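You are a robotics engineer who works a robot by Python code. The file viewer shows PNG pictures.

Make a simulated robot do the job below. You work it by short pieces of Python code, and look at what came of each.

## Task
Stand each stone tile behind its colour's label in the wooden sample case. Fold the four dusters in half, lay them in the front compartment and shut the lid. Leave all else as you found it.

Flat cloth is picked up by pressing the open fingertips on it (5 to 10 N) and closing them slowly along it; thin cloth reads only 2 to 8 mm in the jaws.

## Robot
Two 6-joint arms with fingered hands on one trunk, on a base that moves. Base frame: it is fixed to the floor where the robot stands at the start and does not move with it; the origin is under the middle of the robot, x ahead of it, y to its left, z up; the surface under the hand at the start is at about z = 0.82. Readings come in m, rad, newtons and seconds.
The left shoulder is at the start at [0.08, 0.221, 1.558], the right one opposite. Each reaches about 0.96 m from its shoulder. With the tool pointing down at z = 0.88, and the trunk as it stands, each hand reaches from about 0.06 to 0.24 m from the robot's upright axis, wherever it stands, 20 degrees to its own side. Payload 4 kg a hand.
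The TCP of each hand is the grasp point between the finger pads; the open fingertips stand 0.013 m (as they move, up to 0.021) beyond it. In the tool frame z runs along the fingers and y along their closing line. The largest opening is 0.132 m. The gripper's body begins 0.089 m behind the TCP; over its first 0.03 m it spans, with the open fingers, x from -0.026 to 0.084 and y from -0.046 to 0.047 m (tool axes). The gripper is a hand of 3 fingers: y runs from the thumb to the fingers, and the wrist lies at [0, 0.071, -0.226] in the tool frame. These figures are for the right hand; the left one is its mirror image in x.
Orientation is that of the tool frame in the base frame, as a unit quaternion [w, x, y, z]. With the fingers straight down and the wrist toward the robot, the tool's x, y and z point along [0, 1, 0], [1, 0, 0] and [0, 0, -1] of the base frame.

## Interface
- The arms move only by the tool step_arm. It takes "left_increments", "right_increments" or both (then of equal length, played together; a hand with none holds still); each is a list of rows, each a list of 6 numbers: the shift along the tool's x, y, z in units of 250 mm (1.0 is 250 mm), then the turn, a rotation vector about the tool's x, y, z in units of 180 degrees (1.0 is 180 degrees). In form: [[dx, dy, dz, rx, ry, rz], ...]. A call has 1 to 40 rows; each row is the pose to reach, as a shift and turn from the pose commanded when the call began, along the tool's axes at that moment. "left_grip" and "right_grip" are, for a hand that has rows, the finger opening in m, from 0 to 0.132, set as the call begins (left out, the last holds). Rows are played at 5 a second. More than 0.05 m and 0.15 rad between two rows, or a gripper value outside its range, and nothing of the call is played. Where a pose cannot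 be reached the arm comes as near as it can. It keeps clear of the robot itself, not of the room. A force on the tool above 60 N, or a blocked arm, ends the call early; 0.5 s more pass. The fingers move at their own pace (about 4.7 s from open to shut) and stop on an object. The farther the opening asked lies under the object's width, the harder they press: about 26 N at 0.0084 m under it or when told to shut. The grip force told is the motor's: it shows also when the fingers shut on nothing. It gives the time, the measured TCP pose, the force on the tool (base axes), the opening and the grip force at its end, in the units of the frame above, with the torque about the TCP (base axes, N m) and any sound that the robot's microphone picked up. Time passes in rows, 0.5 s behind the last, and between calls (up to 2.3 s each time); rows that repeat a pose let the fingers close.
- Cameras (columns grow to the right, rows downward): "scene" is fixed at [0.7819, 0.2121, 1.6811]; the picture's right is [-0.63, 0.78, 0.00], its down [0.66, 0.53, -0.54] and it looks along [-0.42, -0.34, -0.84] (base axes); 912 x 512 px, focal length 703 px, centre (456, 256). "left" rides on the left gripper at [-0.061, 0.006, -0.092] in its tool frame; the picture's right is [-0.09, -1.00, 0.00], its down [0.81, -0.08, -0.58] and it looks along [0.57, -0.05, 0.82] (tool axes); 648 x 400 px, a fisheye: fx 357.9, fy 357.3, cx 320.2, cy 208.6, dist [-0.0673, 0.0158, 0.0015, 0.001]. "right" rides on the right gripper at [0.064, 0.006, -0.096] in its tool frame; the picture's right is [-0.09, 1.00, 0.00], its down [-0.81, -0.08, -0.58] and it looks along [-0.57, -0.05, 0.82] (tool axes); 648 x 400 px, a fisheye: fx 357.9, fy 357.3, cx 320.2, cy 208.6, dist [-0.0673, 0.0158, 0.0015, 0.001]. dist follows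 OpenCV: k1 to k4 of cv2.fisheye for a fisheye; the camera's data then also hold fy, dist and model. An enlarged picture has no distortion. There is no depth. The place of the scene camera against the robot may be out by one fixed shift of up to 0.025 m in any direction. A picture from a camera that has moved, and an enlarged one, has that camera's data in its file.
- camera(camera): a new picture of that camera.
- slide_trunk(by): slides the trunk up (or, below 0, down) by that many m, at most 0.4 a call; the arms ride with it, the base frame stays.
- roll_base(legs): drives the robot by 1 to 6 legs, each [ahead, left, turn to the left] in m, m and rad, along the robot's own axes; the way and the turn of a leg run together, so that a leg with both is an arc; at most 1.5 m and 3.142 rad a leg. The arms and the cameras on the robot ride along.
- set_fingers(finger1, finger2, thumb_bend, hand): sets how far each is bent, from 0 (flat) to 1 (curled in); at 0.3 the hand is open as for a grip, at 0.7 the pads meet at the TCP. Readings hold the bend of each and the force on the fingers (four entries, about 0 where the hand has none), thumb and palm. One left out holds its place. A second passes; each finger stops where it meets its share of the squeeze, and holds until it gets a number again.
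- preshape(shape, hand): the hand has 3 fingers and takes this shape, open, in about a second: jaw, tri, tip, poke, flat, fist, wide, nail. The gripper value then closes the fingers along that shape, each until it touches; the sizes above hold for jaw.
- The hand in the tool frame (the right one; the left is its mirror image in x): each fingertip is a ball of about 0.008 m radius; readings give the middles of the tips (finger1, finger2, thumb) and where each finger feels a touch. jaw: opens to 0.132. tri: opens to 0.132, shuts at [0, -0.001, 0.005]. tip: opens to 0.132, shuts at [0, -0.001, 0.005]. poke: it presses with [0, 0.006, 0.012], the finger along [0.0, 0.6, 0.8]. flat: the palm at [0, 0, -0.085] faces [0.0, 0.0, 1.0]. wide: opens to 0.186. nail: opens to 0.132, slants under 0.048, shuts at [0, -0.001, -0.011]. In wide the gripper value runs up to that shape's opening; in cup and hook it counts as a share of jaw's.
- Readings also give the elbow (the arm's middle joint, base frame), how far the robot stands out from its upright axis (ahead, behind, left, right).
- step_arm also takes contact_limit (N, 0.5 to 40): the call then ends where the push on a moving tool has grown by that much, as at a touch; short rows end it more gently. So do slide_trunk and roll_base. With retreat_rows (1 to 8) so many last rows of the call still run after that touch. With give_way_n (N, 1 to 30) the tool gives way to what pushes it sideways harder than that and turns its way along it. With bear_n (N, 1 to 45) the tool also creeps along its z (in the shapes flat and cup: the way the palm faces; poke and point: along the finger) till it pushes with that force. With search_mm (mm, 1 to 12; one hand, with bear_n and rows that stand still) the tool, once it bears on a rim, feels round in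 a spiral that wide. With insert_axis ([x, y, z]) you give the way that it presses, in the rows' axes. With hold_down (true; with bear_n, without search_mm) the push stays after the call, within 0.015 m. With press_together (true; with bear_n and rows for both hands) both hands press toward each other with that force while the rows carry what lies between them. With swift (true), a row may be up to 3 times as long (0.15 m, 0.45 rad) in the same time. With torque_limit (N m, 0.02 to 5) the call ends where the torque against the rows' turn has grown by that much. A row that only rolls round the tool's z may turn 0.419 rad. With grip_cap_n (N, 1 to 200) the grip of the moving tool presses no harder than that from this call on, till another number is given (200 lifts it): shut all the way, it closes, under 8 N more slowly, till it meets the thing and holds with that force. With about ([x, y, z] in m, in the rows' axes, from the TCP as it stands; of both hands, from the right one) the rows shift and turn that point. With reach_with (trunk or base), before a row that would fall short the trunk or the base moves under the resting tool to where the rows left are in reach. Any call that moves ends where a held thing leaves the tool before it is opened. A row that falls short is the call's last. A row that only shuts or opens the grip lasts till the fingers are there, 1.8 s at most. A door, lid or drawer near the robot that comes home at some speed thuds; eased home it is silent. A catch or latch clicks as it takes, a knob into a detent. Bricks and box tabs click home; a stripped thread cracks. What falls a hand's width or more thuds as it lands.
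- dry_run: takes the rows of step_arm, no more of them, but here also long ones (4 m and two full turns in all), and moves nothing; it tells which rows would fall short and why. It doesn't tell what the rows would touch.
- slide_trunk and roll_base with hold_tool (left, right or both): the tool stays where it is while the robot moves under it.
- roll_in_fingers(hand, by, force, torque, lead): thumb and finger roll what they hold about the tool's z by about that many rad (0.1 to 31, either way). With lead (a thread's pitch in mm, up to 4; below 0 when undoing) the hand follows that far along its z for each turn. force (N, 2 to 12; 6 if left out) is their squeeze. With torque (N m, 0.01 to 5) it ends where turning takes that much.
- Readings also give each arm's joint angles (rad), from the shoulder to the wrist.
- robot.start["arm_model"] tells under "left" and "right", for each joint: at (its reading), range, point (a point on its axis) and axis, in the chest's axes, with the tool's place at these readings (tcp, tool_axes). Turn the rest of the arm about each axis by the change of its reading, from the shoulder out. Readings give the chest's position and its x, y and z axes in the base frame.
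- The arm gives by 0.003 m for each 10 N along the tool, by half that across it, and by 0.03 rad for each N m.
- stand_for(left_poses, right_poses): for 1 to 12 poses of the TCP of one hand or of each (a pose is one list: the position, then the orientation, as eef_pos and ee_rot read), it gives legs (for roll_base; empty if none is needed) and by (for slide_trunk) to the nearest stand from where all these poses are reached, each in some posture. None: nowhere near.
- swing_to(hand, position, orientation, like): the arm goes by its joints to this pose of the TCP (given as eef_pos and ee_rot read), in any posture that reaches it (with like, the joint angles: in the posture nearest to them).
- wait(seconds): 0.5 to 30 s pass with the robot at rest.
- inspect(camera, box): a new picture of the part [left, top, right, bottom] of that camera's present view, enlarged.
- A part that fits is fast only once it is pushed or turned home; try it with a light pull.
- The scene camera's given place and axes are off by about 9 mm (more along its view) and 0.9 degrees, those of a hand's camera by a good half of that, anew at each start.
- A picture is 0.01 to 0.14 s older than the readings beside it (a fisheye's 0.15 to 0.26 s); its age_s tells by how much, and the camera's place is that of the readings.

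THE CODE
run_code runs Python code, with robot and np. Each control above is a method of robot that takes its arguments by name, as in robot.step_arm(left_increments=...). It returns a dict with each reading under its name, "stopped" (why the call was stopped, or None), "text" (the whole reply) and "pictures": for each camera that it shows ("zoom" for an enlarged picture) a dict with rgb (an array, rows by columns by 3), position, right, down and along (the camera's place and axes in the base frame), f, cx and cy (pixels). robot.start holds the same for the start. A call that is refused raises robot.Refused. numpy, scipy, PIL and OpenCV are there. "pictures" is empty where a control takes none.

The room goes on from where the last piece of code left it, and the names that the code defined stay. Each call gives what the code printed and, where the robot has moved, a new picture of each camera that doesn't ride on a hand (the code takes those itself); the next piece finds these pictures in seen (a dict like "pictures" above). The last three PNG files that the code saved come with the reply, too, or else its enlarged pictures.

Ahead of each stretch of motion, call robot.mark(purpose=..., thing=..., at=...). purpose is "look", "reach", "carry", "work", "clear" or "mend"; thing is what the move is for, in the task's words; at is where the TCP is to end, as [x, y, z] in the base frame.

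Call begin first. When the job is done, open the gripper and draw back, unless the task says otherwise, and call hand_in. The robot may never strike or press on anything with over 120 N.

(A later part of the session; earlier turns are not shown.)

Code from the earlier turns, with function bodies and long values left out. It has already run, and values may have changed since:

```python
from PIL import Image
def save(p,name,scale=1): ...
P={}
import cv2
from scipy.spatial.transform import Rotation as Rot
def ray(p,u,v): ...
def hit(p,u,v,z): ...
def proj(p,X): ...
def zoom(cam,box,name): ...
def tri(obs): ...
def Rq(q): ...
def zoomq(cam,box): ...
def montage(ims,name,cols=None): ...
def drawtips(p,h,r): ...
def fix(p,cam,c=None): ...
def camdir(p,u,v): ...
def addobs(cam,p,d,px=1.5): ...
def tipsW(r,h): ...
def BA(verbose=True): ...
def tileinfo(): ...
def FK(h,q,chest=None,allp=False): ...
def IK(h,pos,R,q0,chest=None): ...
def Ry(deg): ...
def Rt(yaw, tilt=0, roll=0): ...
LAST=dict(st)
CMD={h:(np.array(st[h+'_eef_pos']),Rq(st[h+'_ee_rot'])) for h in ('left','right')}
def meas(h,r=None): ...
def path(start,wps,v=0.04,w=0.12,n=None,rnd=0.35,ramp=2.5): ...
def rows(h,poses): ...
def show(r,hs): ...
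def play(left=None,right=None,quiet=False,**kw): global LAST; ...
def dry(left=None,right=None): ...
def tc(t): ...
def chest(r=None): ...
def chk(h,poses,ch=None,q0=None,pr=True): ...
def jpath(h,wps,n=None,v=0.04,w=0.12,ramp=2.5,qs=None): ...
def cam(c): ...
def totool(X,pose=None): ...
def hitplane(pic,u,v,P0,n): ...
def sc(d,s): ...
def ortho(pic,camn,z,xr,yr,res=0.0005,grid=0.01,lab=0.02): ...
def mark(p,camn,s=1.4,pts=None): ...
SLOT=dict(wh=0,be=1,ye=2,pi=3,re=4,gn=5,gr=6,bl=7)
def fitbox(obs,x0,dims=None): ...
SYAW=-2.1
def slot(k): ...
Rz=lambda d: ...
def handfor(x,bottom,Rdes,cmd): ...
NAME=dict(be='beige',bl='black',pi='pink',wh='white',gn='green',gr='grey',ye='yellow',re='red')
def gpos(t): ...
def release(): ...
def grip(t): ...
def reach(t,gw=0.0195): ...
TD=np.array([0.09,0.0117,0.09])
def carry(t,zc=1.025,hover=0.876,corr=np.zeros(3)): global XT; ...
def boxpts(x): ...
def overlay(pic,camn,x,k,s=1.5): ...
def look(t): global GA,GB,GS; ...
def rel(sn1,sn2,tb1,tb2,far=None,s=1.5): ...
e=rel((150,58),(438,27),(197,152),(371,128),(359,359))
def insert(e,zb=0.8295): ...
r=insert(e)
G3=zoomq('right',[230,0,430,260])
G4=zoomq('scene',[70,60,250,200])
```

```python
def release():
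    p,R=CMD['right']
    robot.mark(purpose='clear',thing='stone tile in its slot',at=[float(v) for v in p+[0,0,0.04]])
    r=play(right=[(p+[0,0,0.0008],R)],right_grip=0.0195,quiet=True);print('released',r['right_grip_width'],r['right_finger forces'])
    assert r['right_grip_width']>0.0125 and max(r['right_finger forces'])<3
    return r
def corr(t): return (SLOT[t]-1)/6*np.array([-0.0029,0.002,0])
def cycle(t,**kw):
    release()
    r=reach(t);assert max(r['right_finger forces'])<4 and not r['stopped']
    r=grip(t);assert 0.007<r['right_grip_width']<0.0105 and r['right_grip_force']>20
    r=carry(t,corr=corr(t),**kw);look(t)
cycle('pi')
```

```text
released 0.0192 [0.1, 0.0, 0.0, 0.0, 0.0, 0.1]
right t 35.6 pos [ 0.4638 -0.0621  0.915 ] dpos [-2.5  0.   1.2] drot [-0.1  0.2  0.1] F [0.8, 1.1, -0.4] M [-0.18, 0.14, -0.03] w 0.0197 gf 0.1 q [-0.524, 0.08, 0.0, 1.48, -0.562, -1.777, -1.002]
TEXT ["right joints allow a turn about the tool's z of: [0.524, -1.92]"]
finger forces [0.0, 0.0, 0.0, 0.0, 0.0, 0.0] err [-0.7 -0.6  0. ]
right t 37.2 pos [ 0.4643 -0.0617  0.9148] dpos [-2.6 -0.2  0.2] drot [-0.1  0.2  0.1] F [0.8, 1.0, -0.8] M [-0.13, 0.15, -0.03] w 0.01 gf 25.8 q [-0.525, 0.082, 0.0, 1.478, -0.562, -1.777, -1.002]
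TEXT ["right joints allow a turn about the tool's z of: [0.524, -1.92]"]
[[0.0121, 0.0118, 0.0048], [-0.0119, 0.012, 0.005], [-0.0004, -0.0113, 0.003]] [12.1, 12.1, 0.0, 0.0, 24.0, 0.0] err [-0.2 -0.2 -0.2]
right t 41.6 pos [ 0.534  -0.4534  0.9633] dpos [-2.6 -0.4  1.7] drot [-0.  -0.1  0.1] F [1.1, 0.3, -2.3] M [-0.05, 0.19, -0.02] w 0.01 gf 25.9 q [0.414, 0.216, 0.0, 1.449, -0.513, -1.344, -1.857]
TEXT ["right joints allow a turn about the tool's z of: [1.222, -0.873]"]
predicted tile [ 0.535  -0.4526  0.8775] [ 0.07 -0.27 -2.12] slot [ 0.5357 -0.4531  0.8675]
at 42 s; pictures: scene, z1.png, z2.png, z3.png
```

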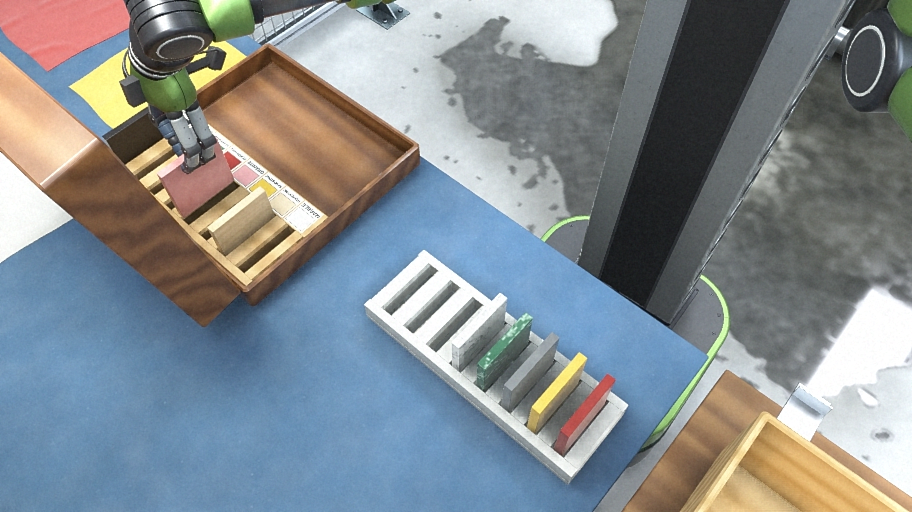

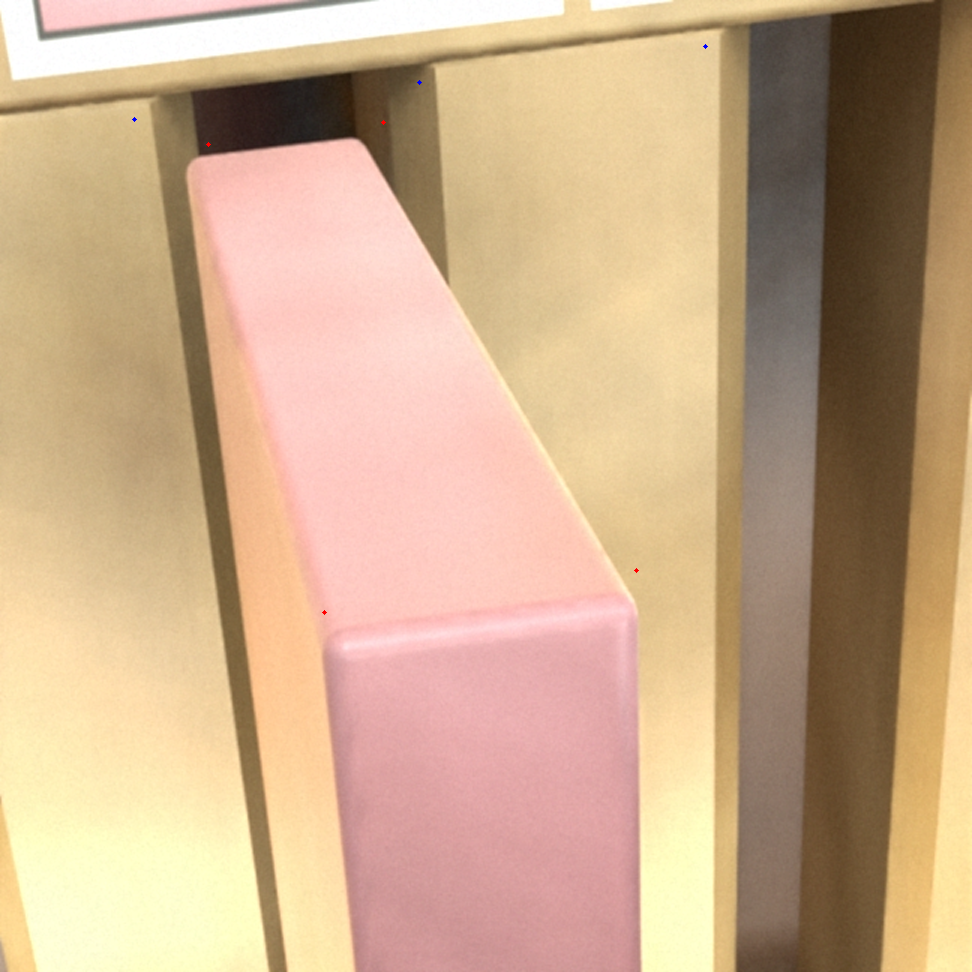

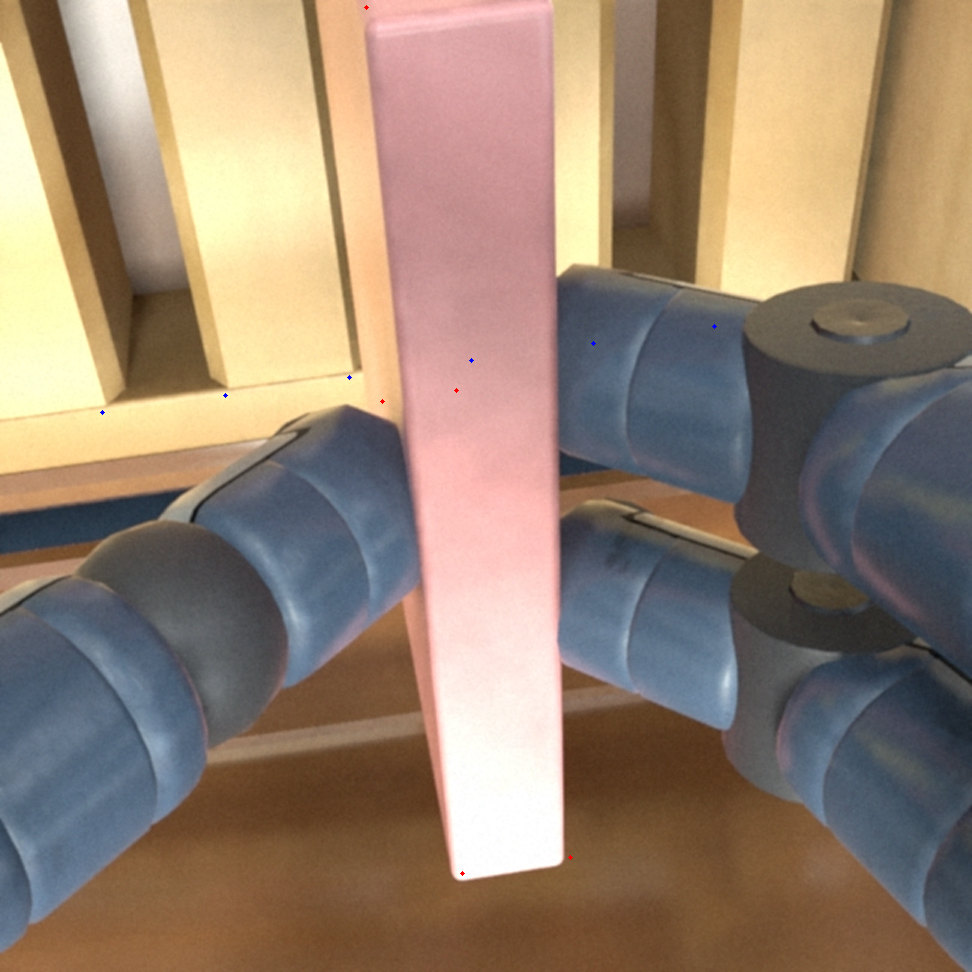

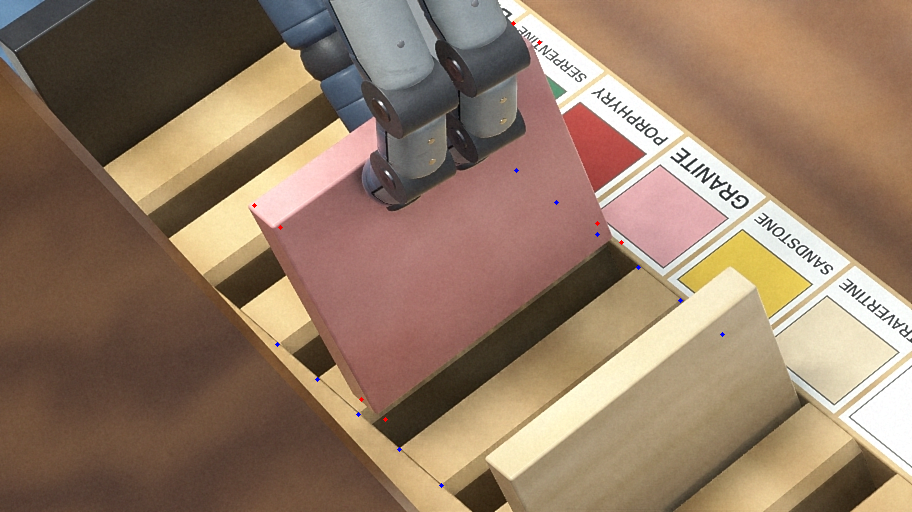

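```python
def ins_ok(e):
    z0=meas('right')[0][2];r=insert(e)
    assert XT[2]-z0+meas('right')[0][2]<0.8335,'not seated'
e=rel((150,98),(436,65),(187,158),(366,137),(352,371));E3=e+corr('pi')
assert np.abs(e).max()<0.004
ins_ok(e)
def corr(t): return np.array([np.interp(SLOT[t],[0,3,7],[E3[i]*0.3,E3[i],[-0.0029,0.002,0][i]]) for i in range(3)])
cycle('wh',zc=0.985)
```

```text
slot near [ 0.4888 -0.4501  0.8675] width 0.02 tile near [ 0.4907 -0.4523  0.8775] width 0.012
slot far [ 0.5801 -0.4641  0.8675] len [ 0.0919 -0.0007  0.    ]
shift mm [-0.8  2.2  0. ]
right t 44.4 pos [ 0.5333 -0.4511  0.9173] dpos [-2.5 -0.3  3.7] drot [-0.2 -0.2  0.1] F [-0.6, -1.1, 1.6] M [-0.02, 0.0, 0.01] w 0.0095 gf 26.3 q [0.408, 0.223, 0.0, 1.302, -0.536, -1.225, -1.78]
TEXT ["right joints allow a turn about the tool's z of: [5.061, -0.873]"]
tile foot z 0.8315 dFz 3.9
released 0.0205 [0.0, 0.0, 0.0, 0.0, 0.0, 0.0]
right t 51.3 pos [ 0.4662 -0.0218  0.9144] dpos [-1.9  0.2  0.6] drot [-0.2  0.2  0.2] F [0.5, 0.1, -0.7] M [-0.02, 0.08, 0.0] w 0.0211 gf 0.0 q [-0.602, 0.147, 0.0, 1.396, -0.546, -1.803, -0.925]
TEXT ["right joints allow a turn about the tool's z of: [0.524, -1.92]"]
finger forces [0.1, 0.0, 0.0, 0.1, 0.0, 0.0] err [-0.1 -0.4 -0.6]
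right t 53.1 pos [ 0.4661 -0.022   0.9163] dpos [-2.  -0.4  1.1] drot [-0.1  0.1  0.2] F [-0.5, -0.4, -0.8] M [0.13, -0.09, 0.0] w 0.0078 gf 26.5 q [-0.602, 0.143, 0.0, 1.405, -0.546, -1.808, -0.929]
TEXT ["right joints allow a turn about the tool's z of: [0.524, -1.92]"]
[[0.0113, 0.0111, 0.0057], [-0.0125, 0.0122, 0.0052], [0.0, -0.011, 0.0029]] [13.1, 13.0, 0.0, 0.1, 25.7, 0.0] err [-0.2 -0.6  1.3]
right t 56.5 pos [ 0.5387 -0.3334  0.9641] dpos [-2.2 -1.   1.9] drot [-0.2  0.   0.1] F [0.2, 0.3, -2.1] M [-0.03, 0.04, 0.0] w 0.0078 gf 25.8 q [0.152, 0.136, 0.0, 1.553, -0.572, -1.503, -1.648]
TEXT ["right joints allow a turn about the tool's z of: [0.873, -1.222]"]
predicted tile [ 0.5396 -0.3323  0.8768] [-0.04 -0.15 -2.24] slot [ 0.5401 -0.3326  0.8675]
at 57 s; pictures: scene, z1.png, z2.png, z3.png
```

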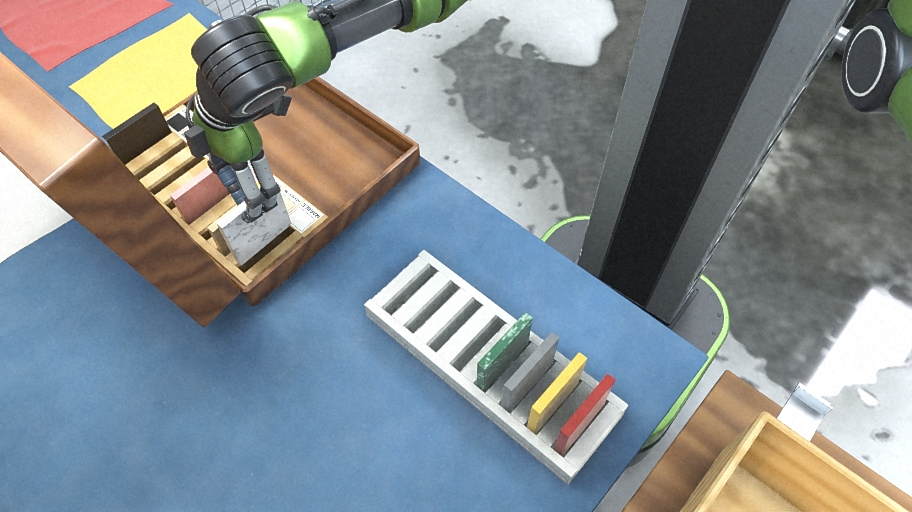

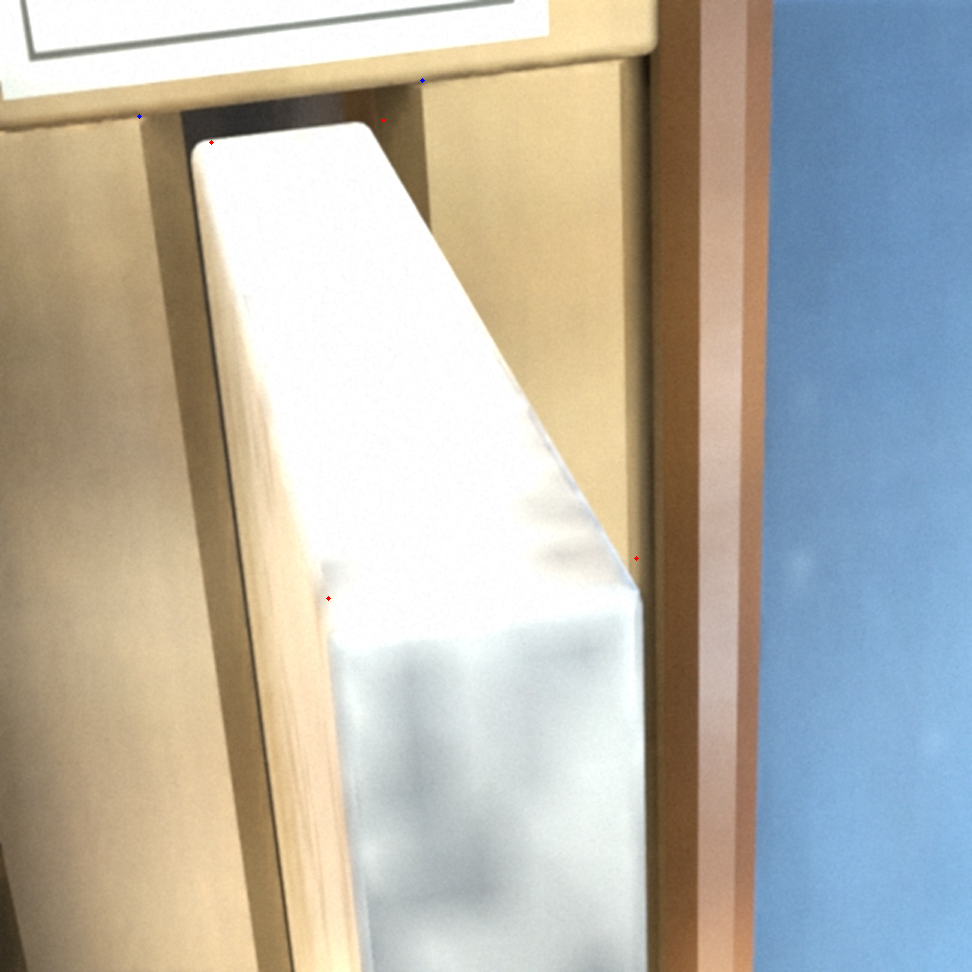

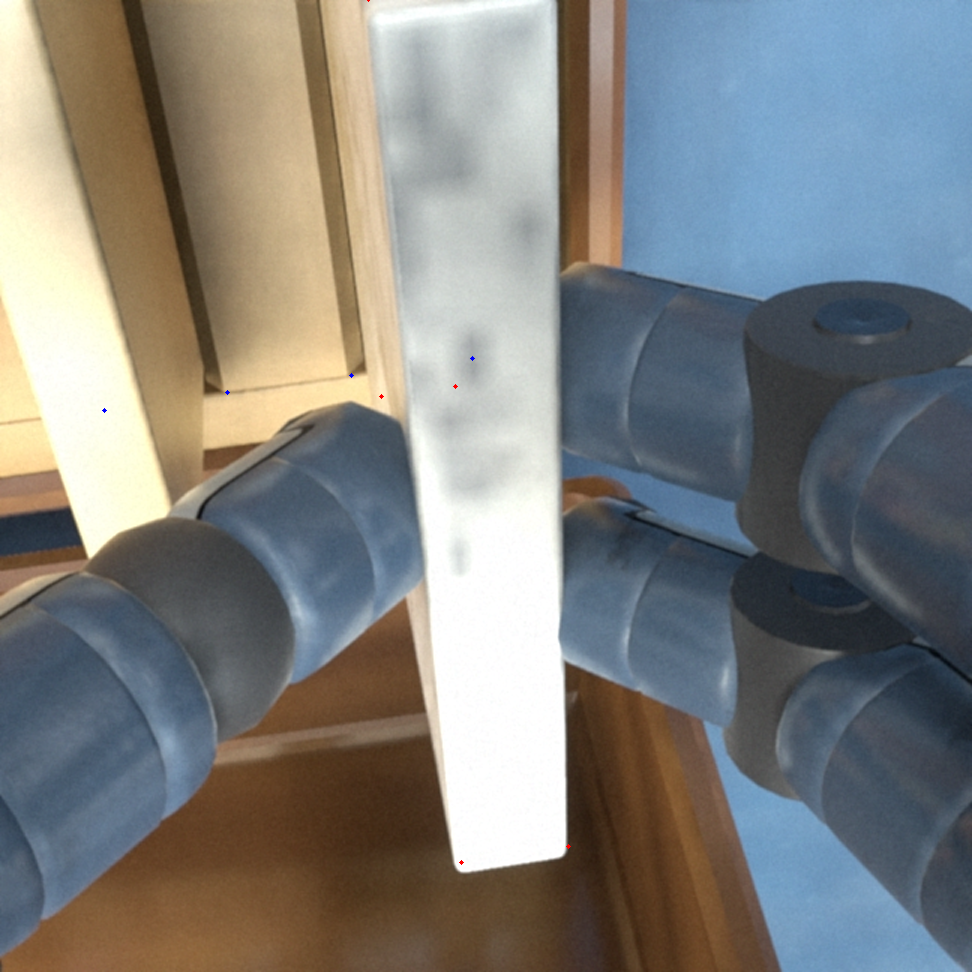

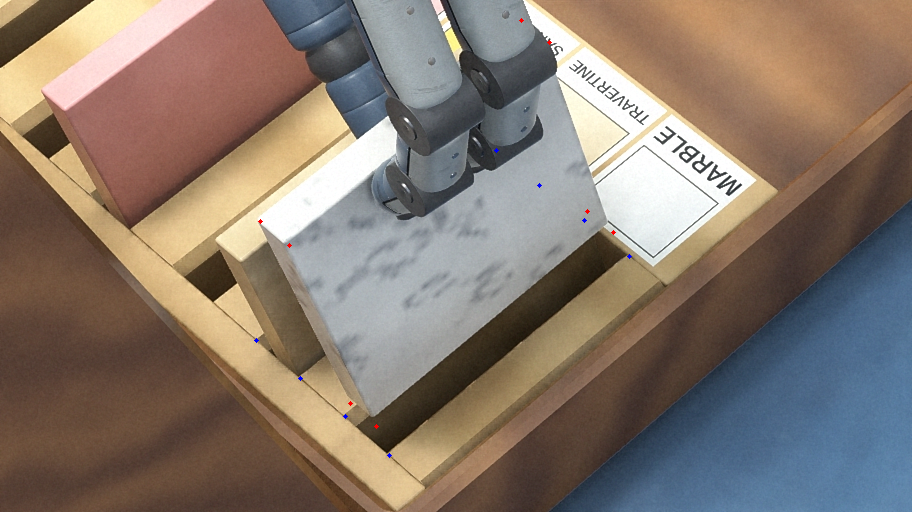

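```python
e=rel((141,117),(422,83),(190,143),(371,121),(348,372))
assert np.abs(e).max()<0.004
ins_ok(e)
cycle('gn')
```

```text
slot near [ 0.4942 -0.3309  0.8675] width 0.0198 tile near [ 0.4945 -0.3317  0.8768] width 0.0122
slot far [ 0.585  -0.3446  0.8675] len [ 0.0913 -0.0005  0.    ]
shift mm [0.8 0.8 0. ]
right t 59.4 pos [ 0.5399 -0.332   0.9176] dpos [-1.8 -0.3  2.7] drot [-0.2  0.   0.1] F [-1.2, -0.6, -0.4] M [0.0, -0.17, 0.02] w 0.0078 gf 26.3 q [0.148, 0.148, 0.0, 1.401, -0.583, -1.388, -1.567]
TEXT ["right joints allow a turn about the tool's z of: [1.396, -1.222]"]
tile foot z 0.8303 dFz 1.7
released 0.0175 [0.0, 0.0, 0.0, 0.0, 0.4, 0.1]
right t 64.9 pos [0.4679 0.0185 0.9146] dpos [-2.2  0.4  0.8] drot [ 0.2 -0.1  0.2] F [-0.3, -0.5, -0.3] M [0.06, -0.02, 0.01] w 0.0197 gf 0.1 q [-0.672, 0.215, 0.0, 1.307, -0.524, -1.815, -0.85]
TEXT ["right joints allow a turn about the tool's z of: [0.698, -2.094]"]
finger forces [0.3, 0.0, 0.0, 0.0, 0.1, 0.0] err [-0.4 -0.2 -0.4]
right t 66.8 pos [0.4684 0.0179 0.9155] dpos [-2.  -0.5  0.5] drot [ 0.2 -0.1  0.2] F [-0.2, -0.3, -2.5] M [0.14, -0.09, 0.0] w 0.0089 gf 26.2 q [-0.67, 0.213, 0.0, 1.312, -0.524, -1.817, -0.853]
TEXT ["right joints allow a turn about the tool's z of: [0.698, -2.094]"]
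[[0.0125, 0.0105, 0.005], [-0.0116, 0.01, 0.0044], [0.0005, -0.0127, 0.0037]] [11.0, 11.8, 0.1, 0.0, 22.5, 0.0] err [ 0.1 -0.8  0.5]
right t 71.8 pos [ 0.5296 -0.5336  0.9636] dpos [-2.4 -1.7  1.6] drot [ 0.2 -0.2  0.1] F [-0.3, -0.2, -2.3] M [0.02, -0.04, 0.0] w 0.0089 gf 26.5 q [0.567, 0.314, 0.0, 1.314, -0.461, -1.241, -1.981]
TEXT ["right joints allow a turn about the tool's z of: [5.236, -0.698]"]
predicted tile [ 0.5302 -0.5323  0.8771] [-0.04 -0.15 -2.24] slot [ 0.5327 -0.5335  0.8675]
at 72 s; pictures: scene, z1.png, z2.png, z3.png
```

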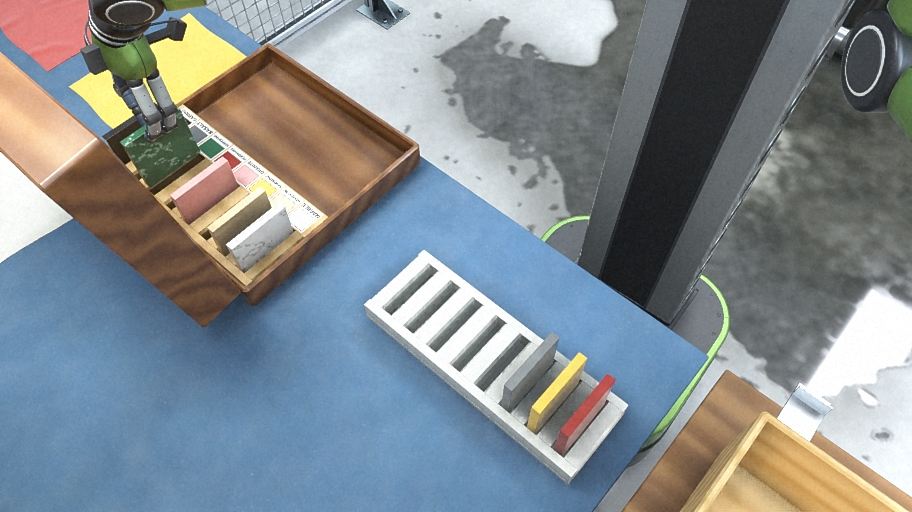

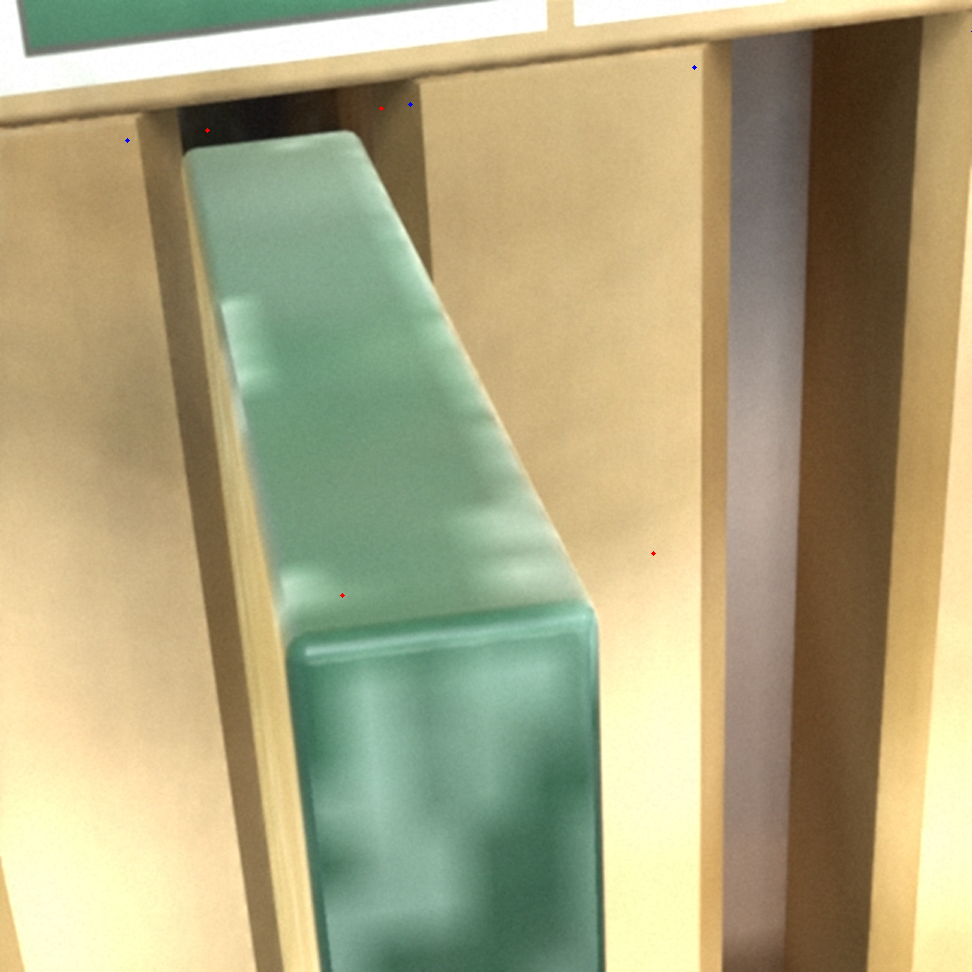

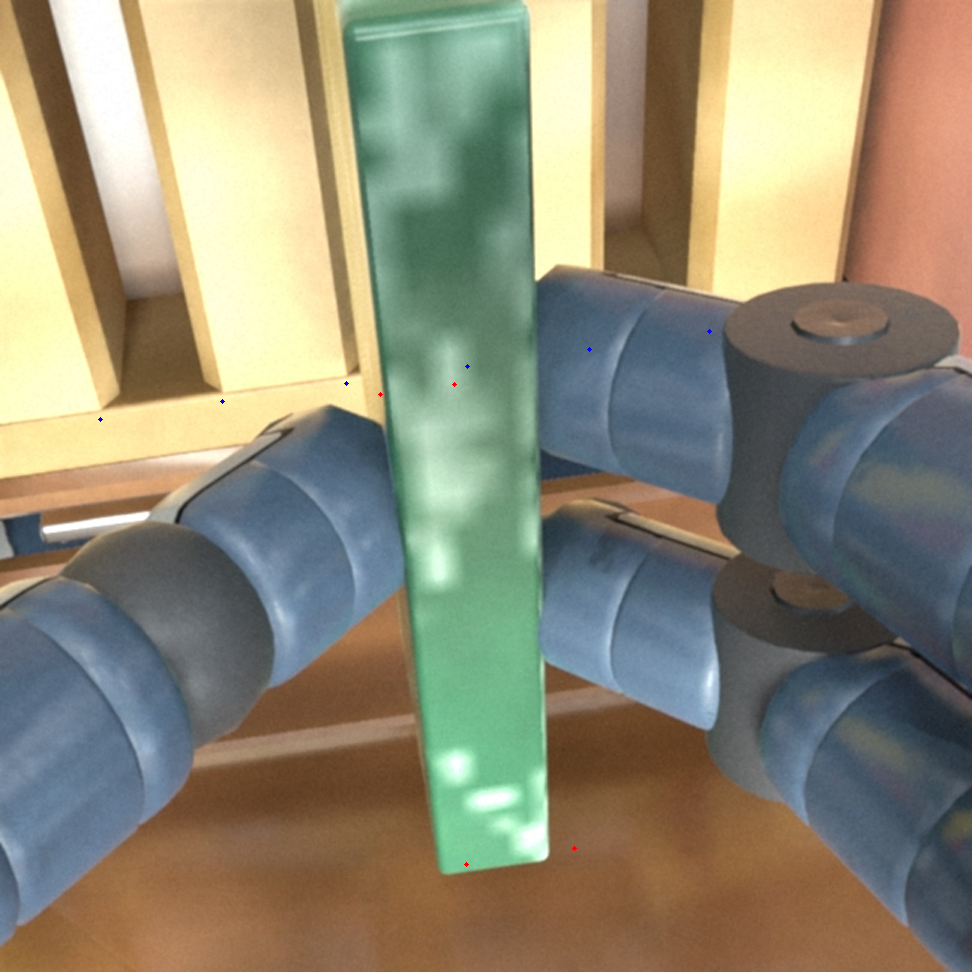

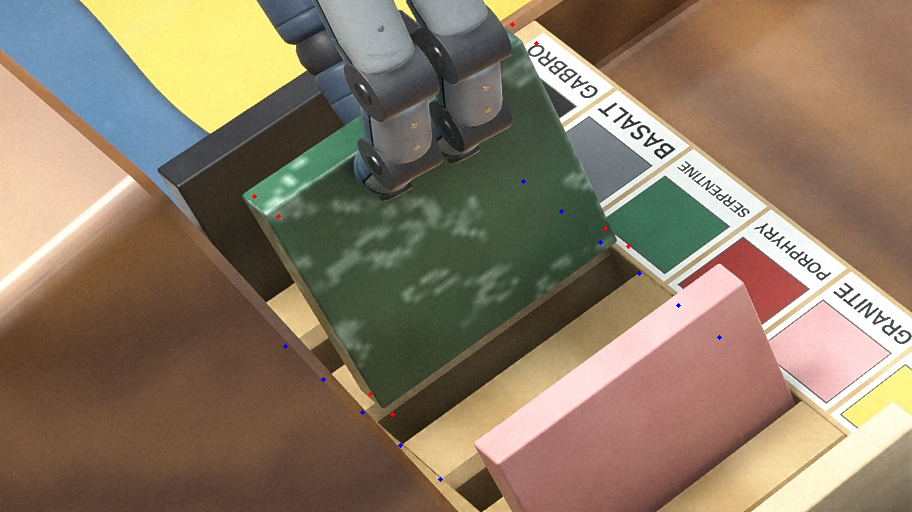

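```python
e=rel((138,114),(419,80),(182,151),(358,129),(346,375))
assert np.abs(e).max()<0.004
ins_ok(e)
cycle('gr')
```

```text
slot near [ 0.4854 -0.5309  0.8675] width 0.0197 tile near [ 0.4861 -0.5324  0.8771] width 0.0118
slot far [ 0.5767 -0.5448  0.8675] len [ 0.0919 -0.0007  0.    ]
shift mm [0.4 1.4 0. ]
right t 74.6 pos [ 0.5301 -0.5308  0.9179] dpos [-2.3 -0.3  3.5] drot [ 0.2 -0.3  0.1] F [-0.1, -1.3, 0.6] M [0.11, 0.07, 0.03] w 0.0092 gf 26.0 q [0.562, 0.33, 0.0, 1.155, -0.49, -1.115, -1.904]
TEXT ["right joints allow a turn about the tool's z of: [1.571, -0.698]"]
tile foot z 0.8314 dFz 2.9
released 0.0192 [0.0, 0.0, 0.0, 0.0, 0.1, 0.1]
right t 81.1 pos [0.4698 0.0581 0.9146] dpos [-2.2  0.5  0.8] drot [-0.2 -0.2  0.2] F [0.2, -0.8, -0.6] M [0.14, 0.01, 0.02] w 0.0186 gf 0.1 q [-0.737, 0.298, 0.0, 1.19, -0.508, -1.82, -0.777]
TEXT ["right joints allow a turn about the tool's z of: [3.84, -2.094]"]
finger forces [0.1, 0.1, 0.0, 0.0, 0.0, 0.0] err [-0.4 -0.1 -0.4]
right t 82.8 pos [0.4706 0.0574 0.9153] dpos [-1.8 -0.4  0.3] drot [-0.2 -0.2  0.2] F [0.9, -0.6, -1.2] M [0.15, 0.12, 0.0] w 0.0073 gf 26.1 q [-0.735, 0.298, 0.0, 1.194, -0.508, -1.822, -0.78]
TEXT ["right joints allow a turn about the tool's z of: [3.84, -2.094]"]
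[[0.0124, 0.0132, 0.0051], [-0.0122, 0.0119, 0.0055], [-0.0002, -0.0094, 0.0031]] [11.6, 12.8, 0.0, 0.0, 24.0, 0.1] err [ 0.4 -0.8  0.3]
right t 88.1 pos [ 0.5278 -0.5732  0.9637] dpos [-2.5 -0.8  1.7] drot [ 0.1 -0.2  0.1] F [0.0, -0.7, -2.6] M [0.11, -0.01, 0.01] w 0.0078 gf 26.0 q [0.634, 0.375, 0.0, 1.223, -0.443, -1.183, -2.03]
TEXT ["right joints allow a turn about the tool's z of: [1.745, -0.698]"]
predicted tile [ 0.5279 -0.5714  0.8774] [ 0.3  -0.03 -2.21] slot [ 0.5312 -0.5737  0.8675]
at 88 s; pictures: scene, z1.png, z2.png, z3.png
```

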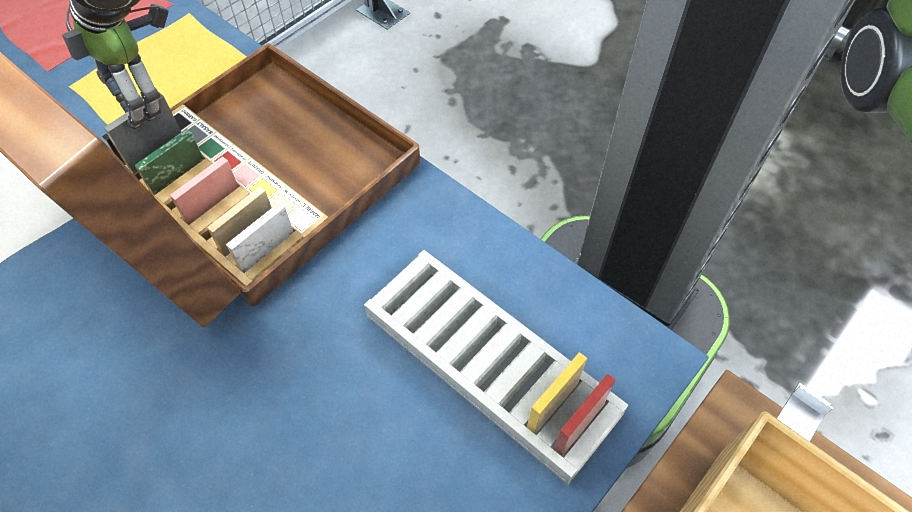

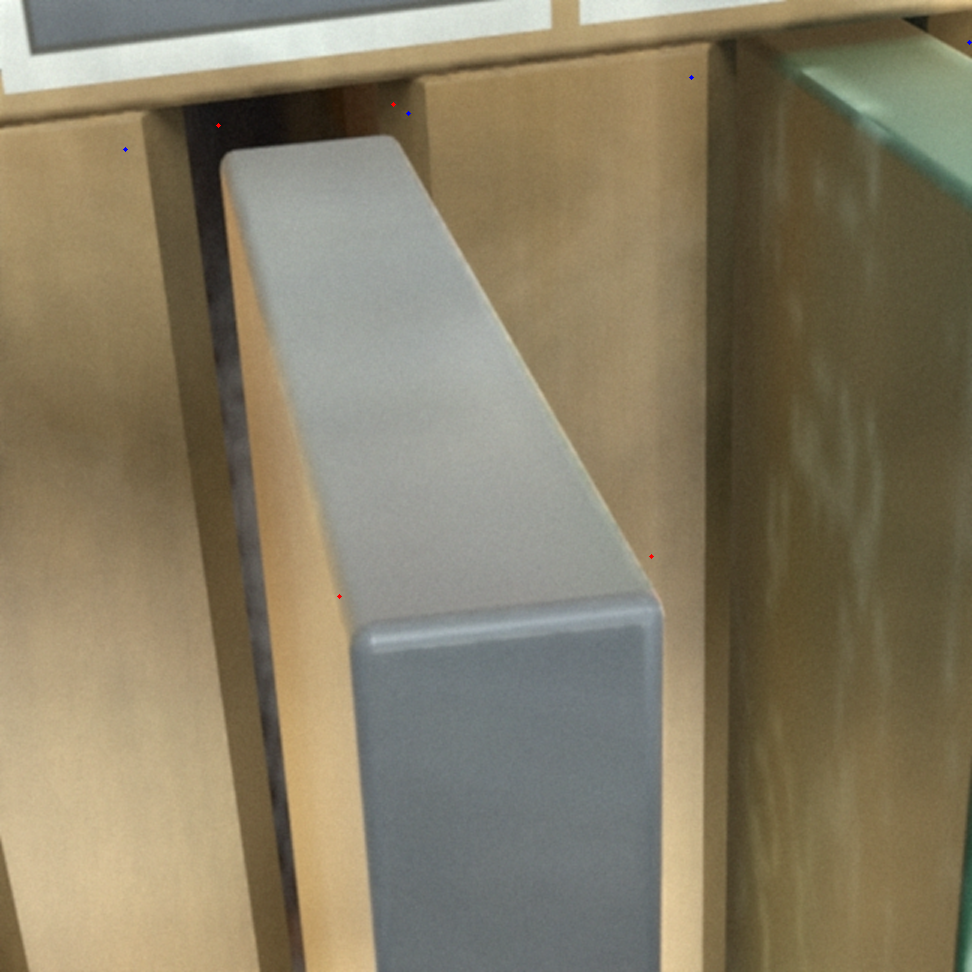

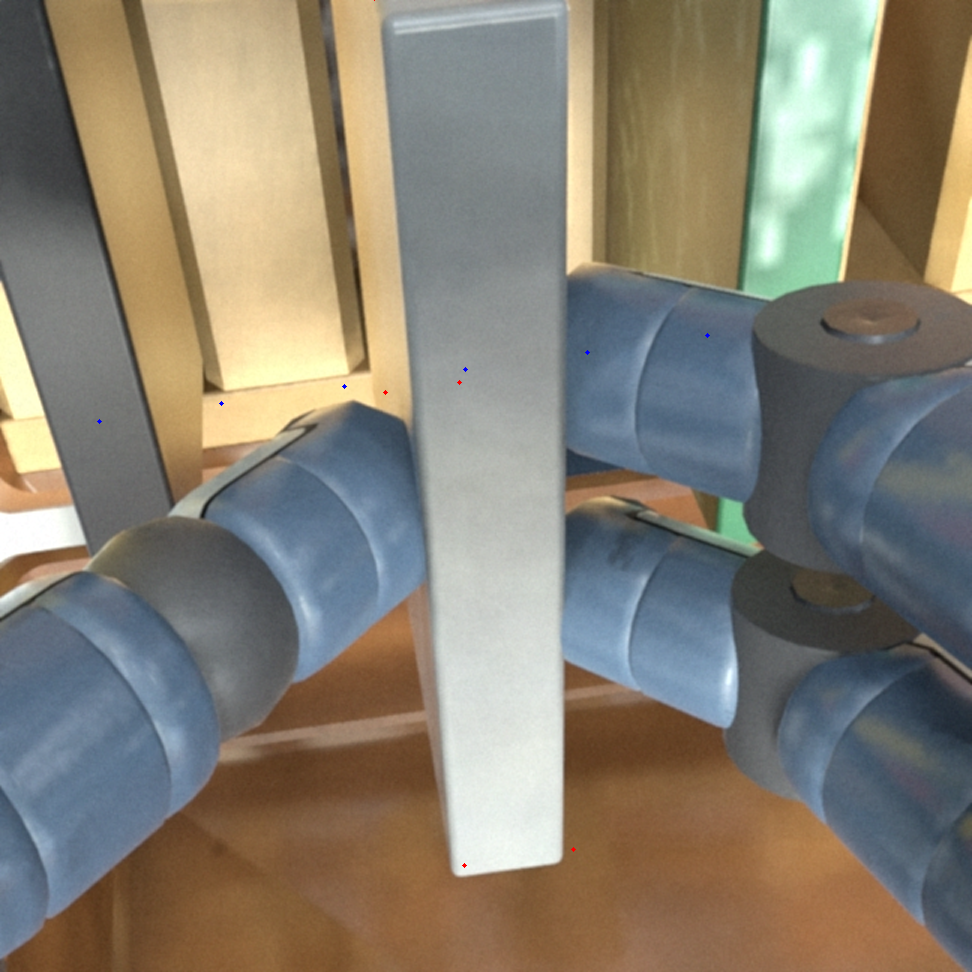

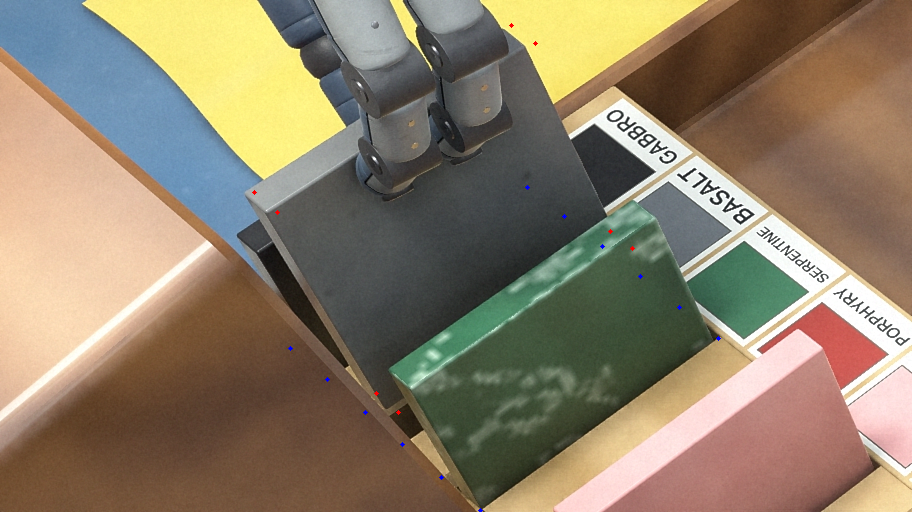

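```python
e=rel((144,111),(426,78),(220,152),(398,134),(348,373))+[0,0.0006,0]
assert np.abs(e).max()<0.004
ins_ok(e)
cycle('ye')
```

```text
slot near [ 0.4833 -0.5703  0.8675] width 0.0198 tile near [ 0.4846 -0.5697  0.8774] width 0.012
slot far [ 0.5745 -0.5843  0.8675] len [ 0.0917 -0.0007  0.    ]
shift mm [-0.2 -0.7  0. ]
right t 90.8 pos [ 0.5281 -0.5729  0.9176] dpos [-2.  -0.4  3.5] drot [-0.1 -0.2  0.2] F [-0.7, -0.4, -0.7] M [-0.07, -0.1, 0.0] w 0.0078 gf 26.5 q [0.632, 0.4, 0.0, 1.049, -0.476, -1.049, -1.955]
TEXT ["right joints allow a turn about the tool's z of: [1.047, -0.698]"]
tile foot z 0.8313 dFz 1.9
released 0.0208 [1.6, 0.0, 0.0, 0.0, 0.2, 0.0]
right t 98.0 pos [0.4724 0.0979 0.9148] dpos [-1.9 -0.1  1. ] drot [-0.   0.1  0.2] F [0.4, 0.7, 0.0] M [-0.11, 0.07, -0.03] w 0.0197 gf 0.0 q [-0.787, 0.394, 0.0, 1.049, -0.48, -1.806, -0.71]
TEXT ["right joints allow a turn about the tool's z of: [3.84, -2.094]"]
finger forces [0.1, 0.0, 0.0, 0.0, 0.0, 0.0] err [-0.1 -0.7 -0.2]
right t 99.8 pos [0.4717 0.0987 0.9158] dpos [-2.6 -0.1  1. ] drot [-0.   0.   0.2] F [0.5, 0.6, -0.6] M [-0.02, 0.08, 0.0] w 0.01 gf 25.7 q [-0.791, 0.393, 0.0, 1.056, -0.48, -1.81, -0.71]
TEXT ["right joints allow a turn about the tool's z of: [3.84, -2.094]"]
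[[0.0117, 0.0104, 0.0051], [-0.0125, 0.0107, 0.0056], [0.0, -0.012, 0.0036]] [12.0, 12.1, 0.1, 0.1, 23.9, 0.0] err [-0.8  0.1  0.8]
right t 104.6 pos [ 0.5347 -0.4113  0.9634] dpos [-2.4 -0.2  1.6] drot [-0.1 -0.2  0.2] F [0.0, -0.6, -2.9] M [0.09, -0.01, 0.01] w 0.01 gf 25.4 q [0.328, 0.175, 0.0, 1.503, -0.532, -1.396, -1.789]
TEXT ["right joints allow a turn about the tool's z of: [1.047, -1.047]"]
predicted tile [ 0.5364 -0.4109  0.8766] [-0.05 -0.27 -2.13] slot [ 0.5371 -0.413   0.8675]
at 105 s; pictures: scene, z1.png, z2.png, z3.png
```

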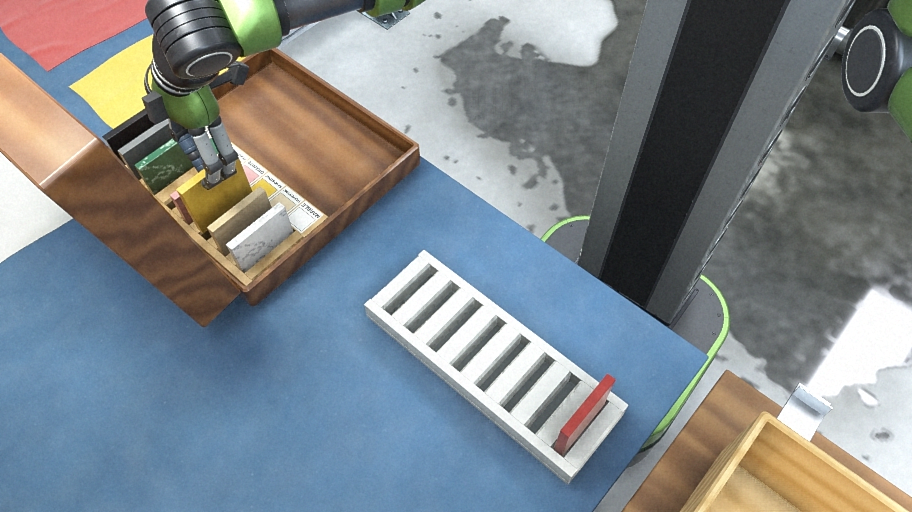

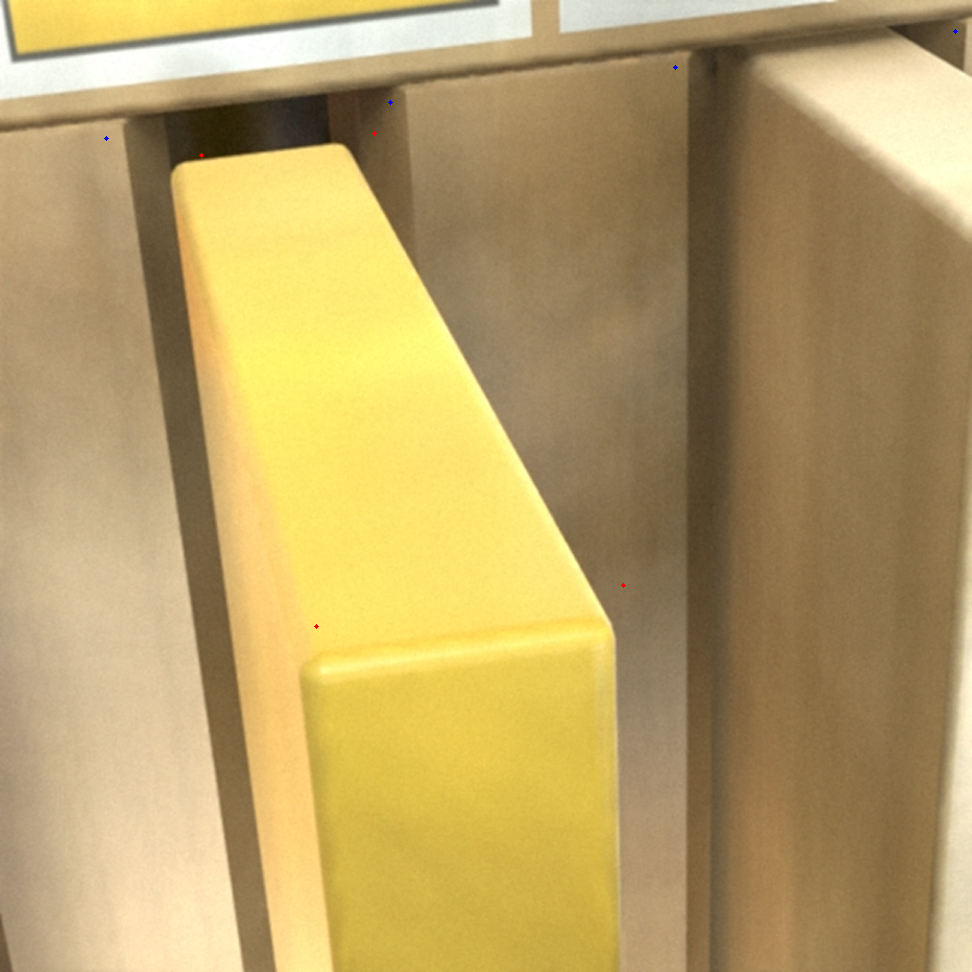

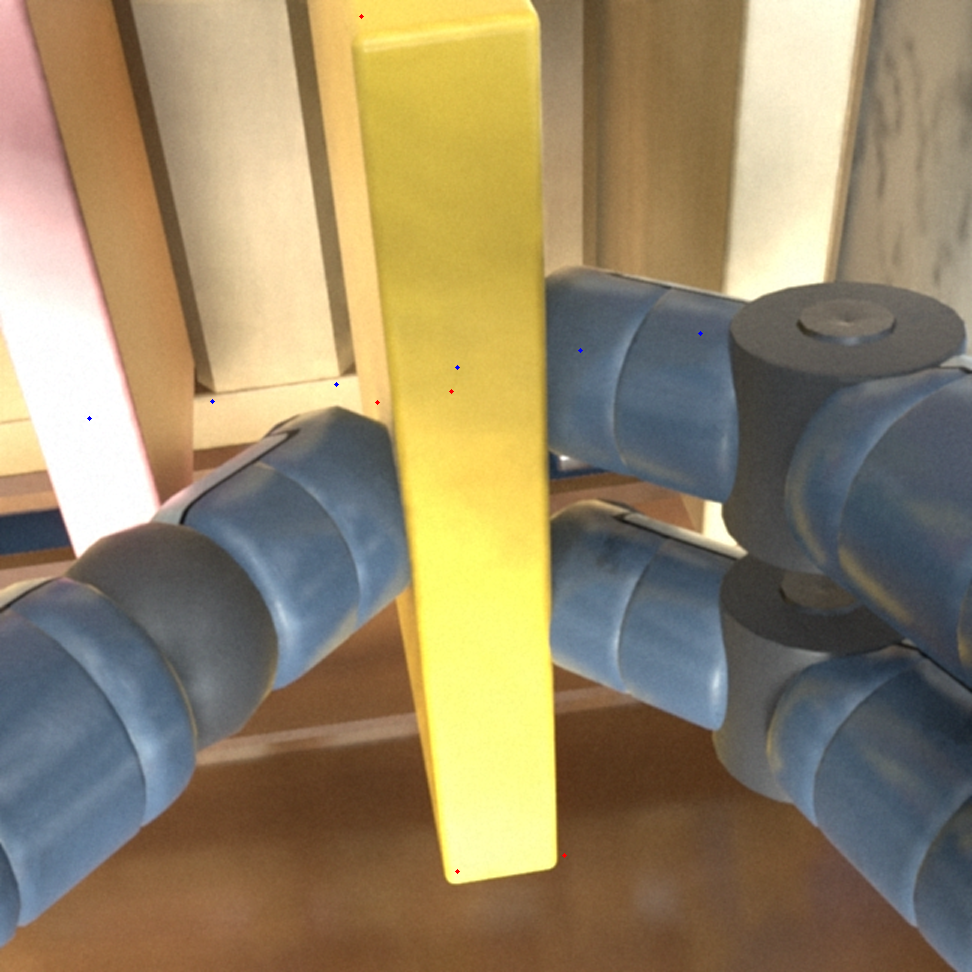

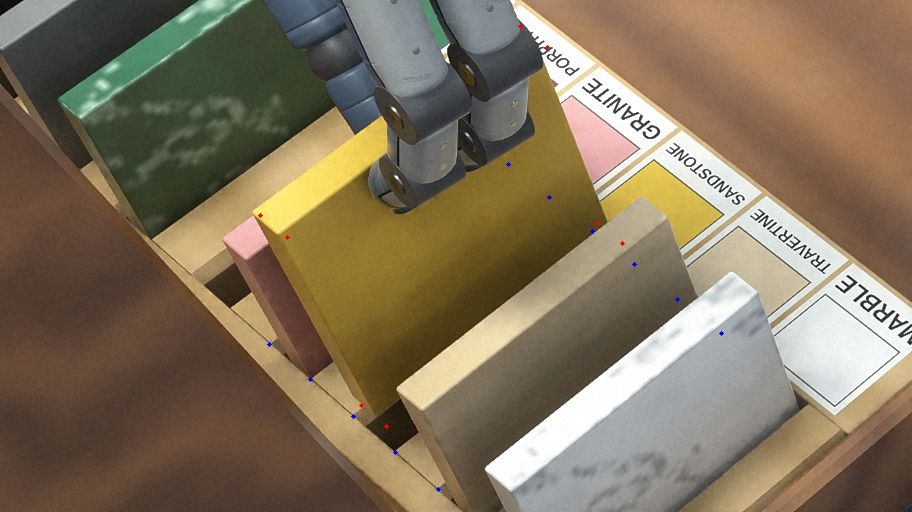

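```python
e=rel((123,119),(405,86),(169,165),(347,142),(338,374))
assert np.abs(e).max()<0.004
ins_ok(e)
cycle('re')
```

```text
slot near [ 0.4903 -0.41    0.8675] width 0.0198 tile near [ 0.4916 -0.4113  0.8766] width 0.012
slot far [ 0.5809 -0.424   0.8675] len [ 0.0912 -0.0007  0.    ]
shift mm [-0.2  1.2  0. ]
right t 107.5 pos [ 0.535  -0.4103  0.9172] dpos [-1.9 -0.4  2.5] drot [-0.1 -0.2  0.2] F [1.1, -0.3, 0.1] M [-0.09, 0.07, 0.0] w 0.01 gf 25.8 q [0.325, 0.185, 0.0, 1.354, -0.552, -1.278, -1.714]
TEXT ["right joints allow a turn about the tool's z of: [5.061, -1.047]"]
tile foot z 0.8304 dFz 3.0
released 0.0208 [0.9, 0.0, 0.0, 0.0, 0.2, 0.0]
right t 114.2 pos [0.4741 0.1383 0.9149] dpos [-2.   0.3  1.1] drot [-0.1 -0.3 -0.3] F [-0.2, 1.0, -0.4] M [-0.17, -0.04, -0.03] w 0.0189 gf 0.0 q [-0.84, 0.508, 0.0, 0.869, -0.457, -1.77, -0.623]
TEXT ["right joints allow a turn about the tool's z of: [3.84, -2.269]"]
finger forces [0.1, 0.0, 0.1, 0.0, 0.0, 0.1] err [-0.2 -0.3 -0.1]
right t 116.2 pos [0.4741 0.1383 0.9156] dpos [-2.2  0.   0.9] drot [-0.1 -0.3 -0.3] F [0.0, 0.8, -0.1] M [-0.09, 0.0, -0.02] w 0.0097 gf 25.9 q [-0.84, 0.506, 0.0, 0.874, -0.457, -1.773, -0.625]
TEXT ["right joints allow a turn about the tool's z of: [3.84, -2.269]"]
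[[0.0114, 0.0114, 0.005], [-0.0117, 0.0112, 0.0049], [-0.0001, -0.0124, 0.0033]] [11.5, 12.2, 0.0, 0.0, 23.4, 0.0] err [-0.2 -0.3  0.6]
right t 121.0 pos [ 0.5312 -0.4935  0.9634] dpos [-2.4 -2.   1.7] drot [ 0.1 -0.1 -0.5] F [0.7, 0.9, -2.8] M [-0.16, 0.11, -0.02] w 0.0095 gf 26.5 q [0.494, 0.26, 0.0, 1.389, -0.489, -1.297, -1.915]
TEXT ["right joints allow a turn about the tool's z of: [1.396, -0.873]"]
predicted tile [ 0.5316 -0.4924  0.8768] [ 0.2   0.2  -2.32] slot [ 0.5342 -0.4933  0.8675]
at 121 s; pictures: scene, z1.png, z2.png, z3.png
```

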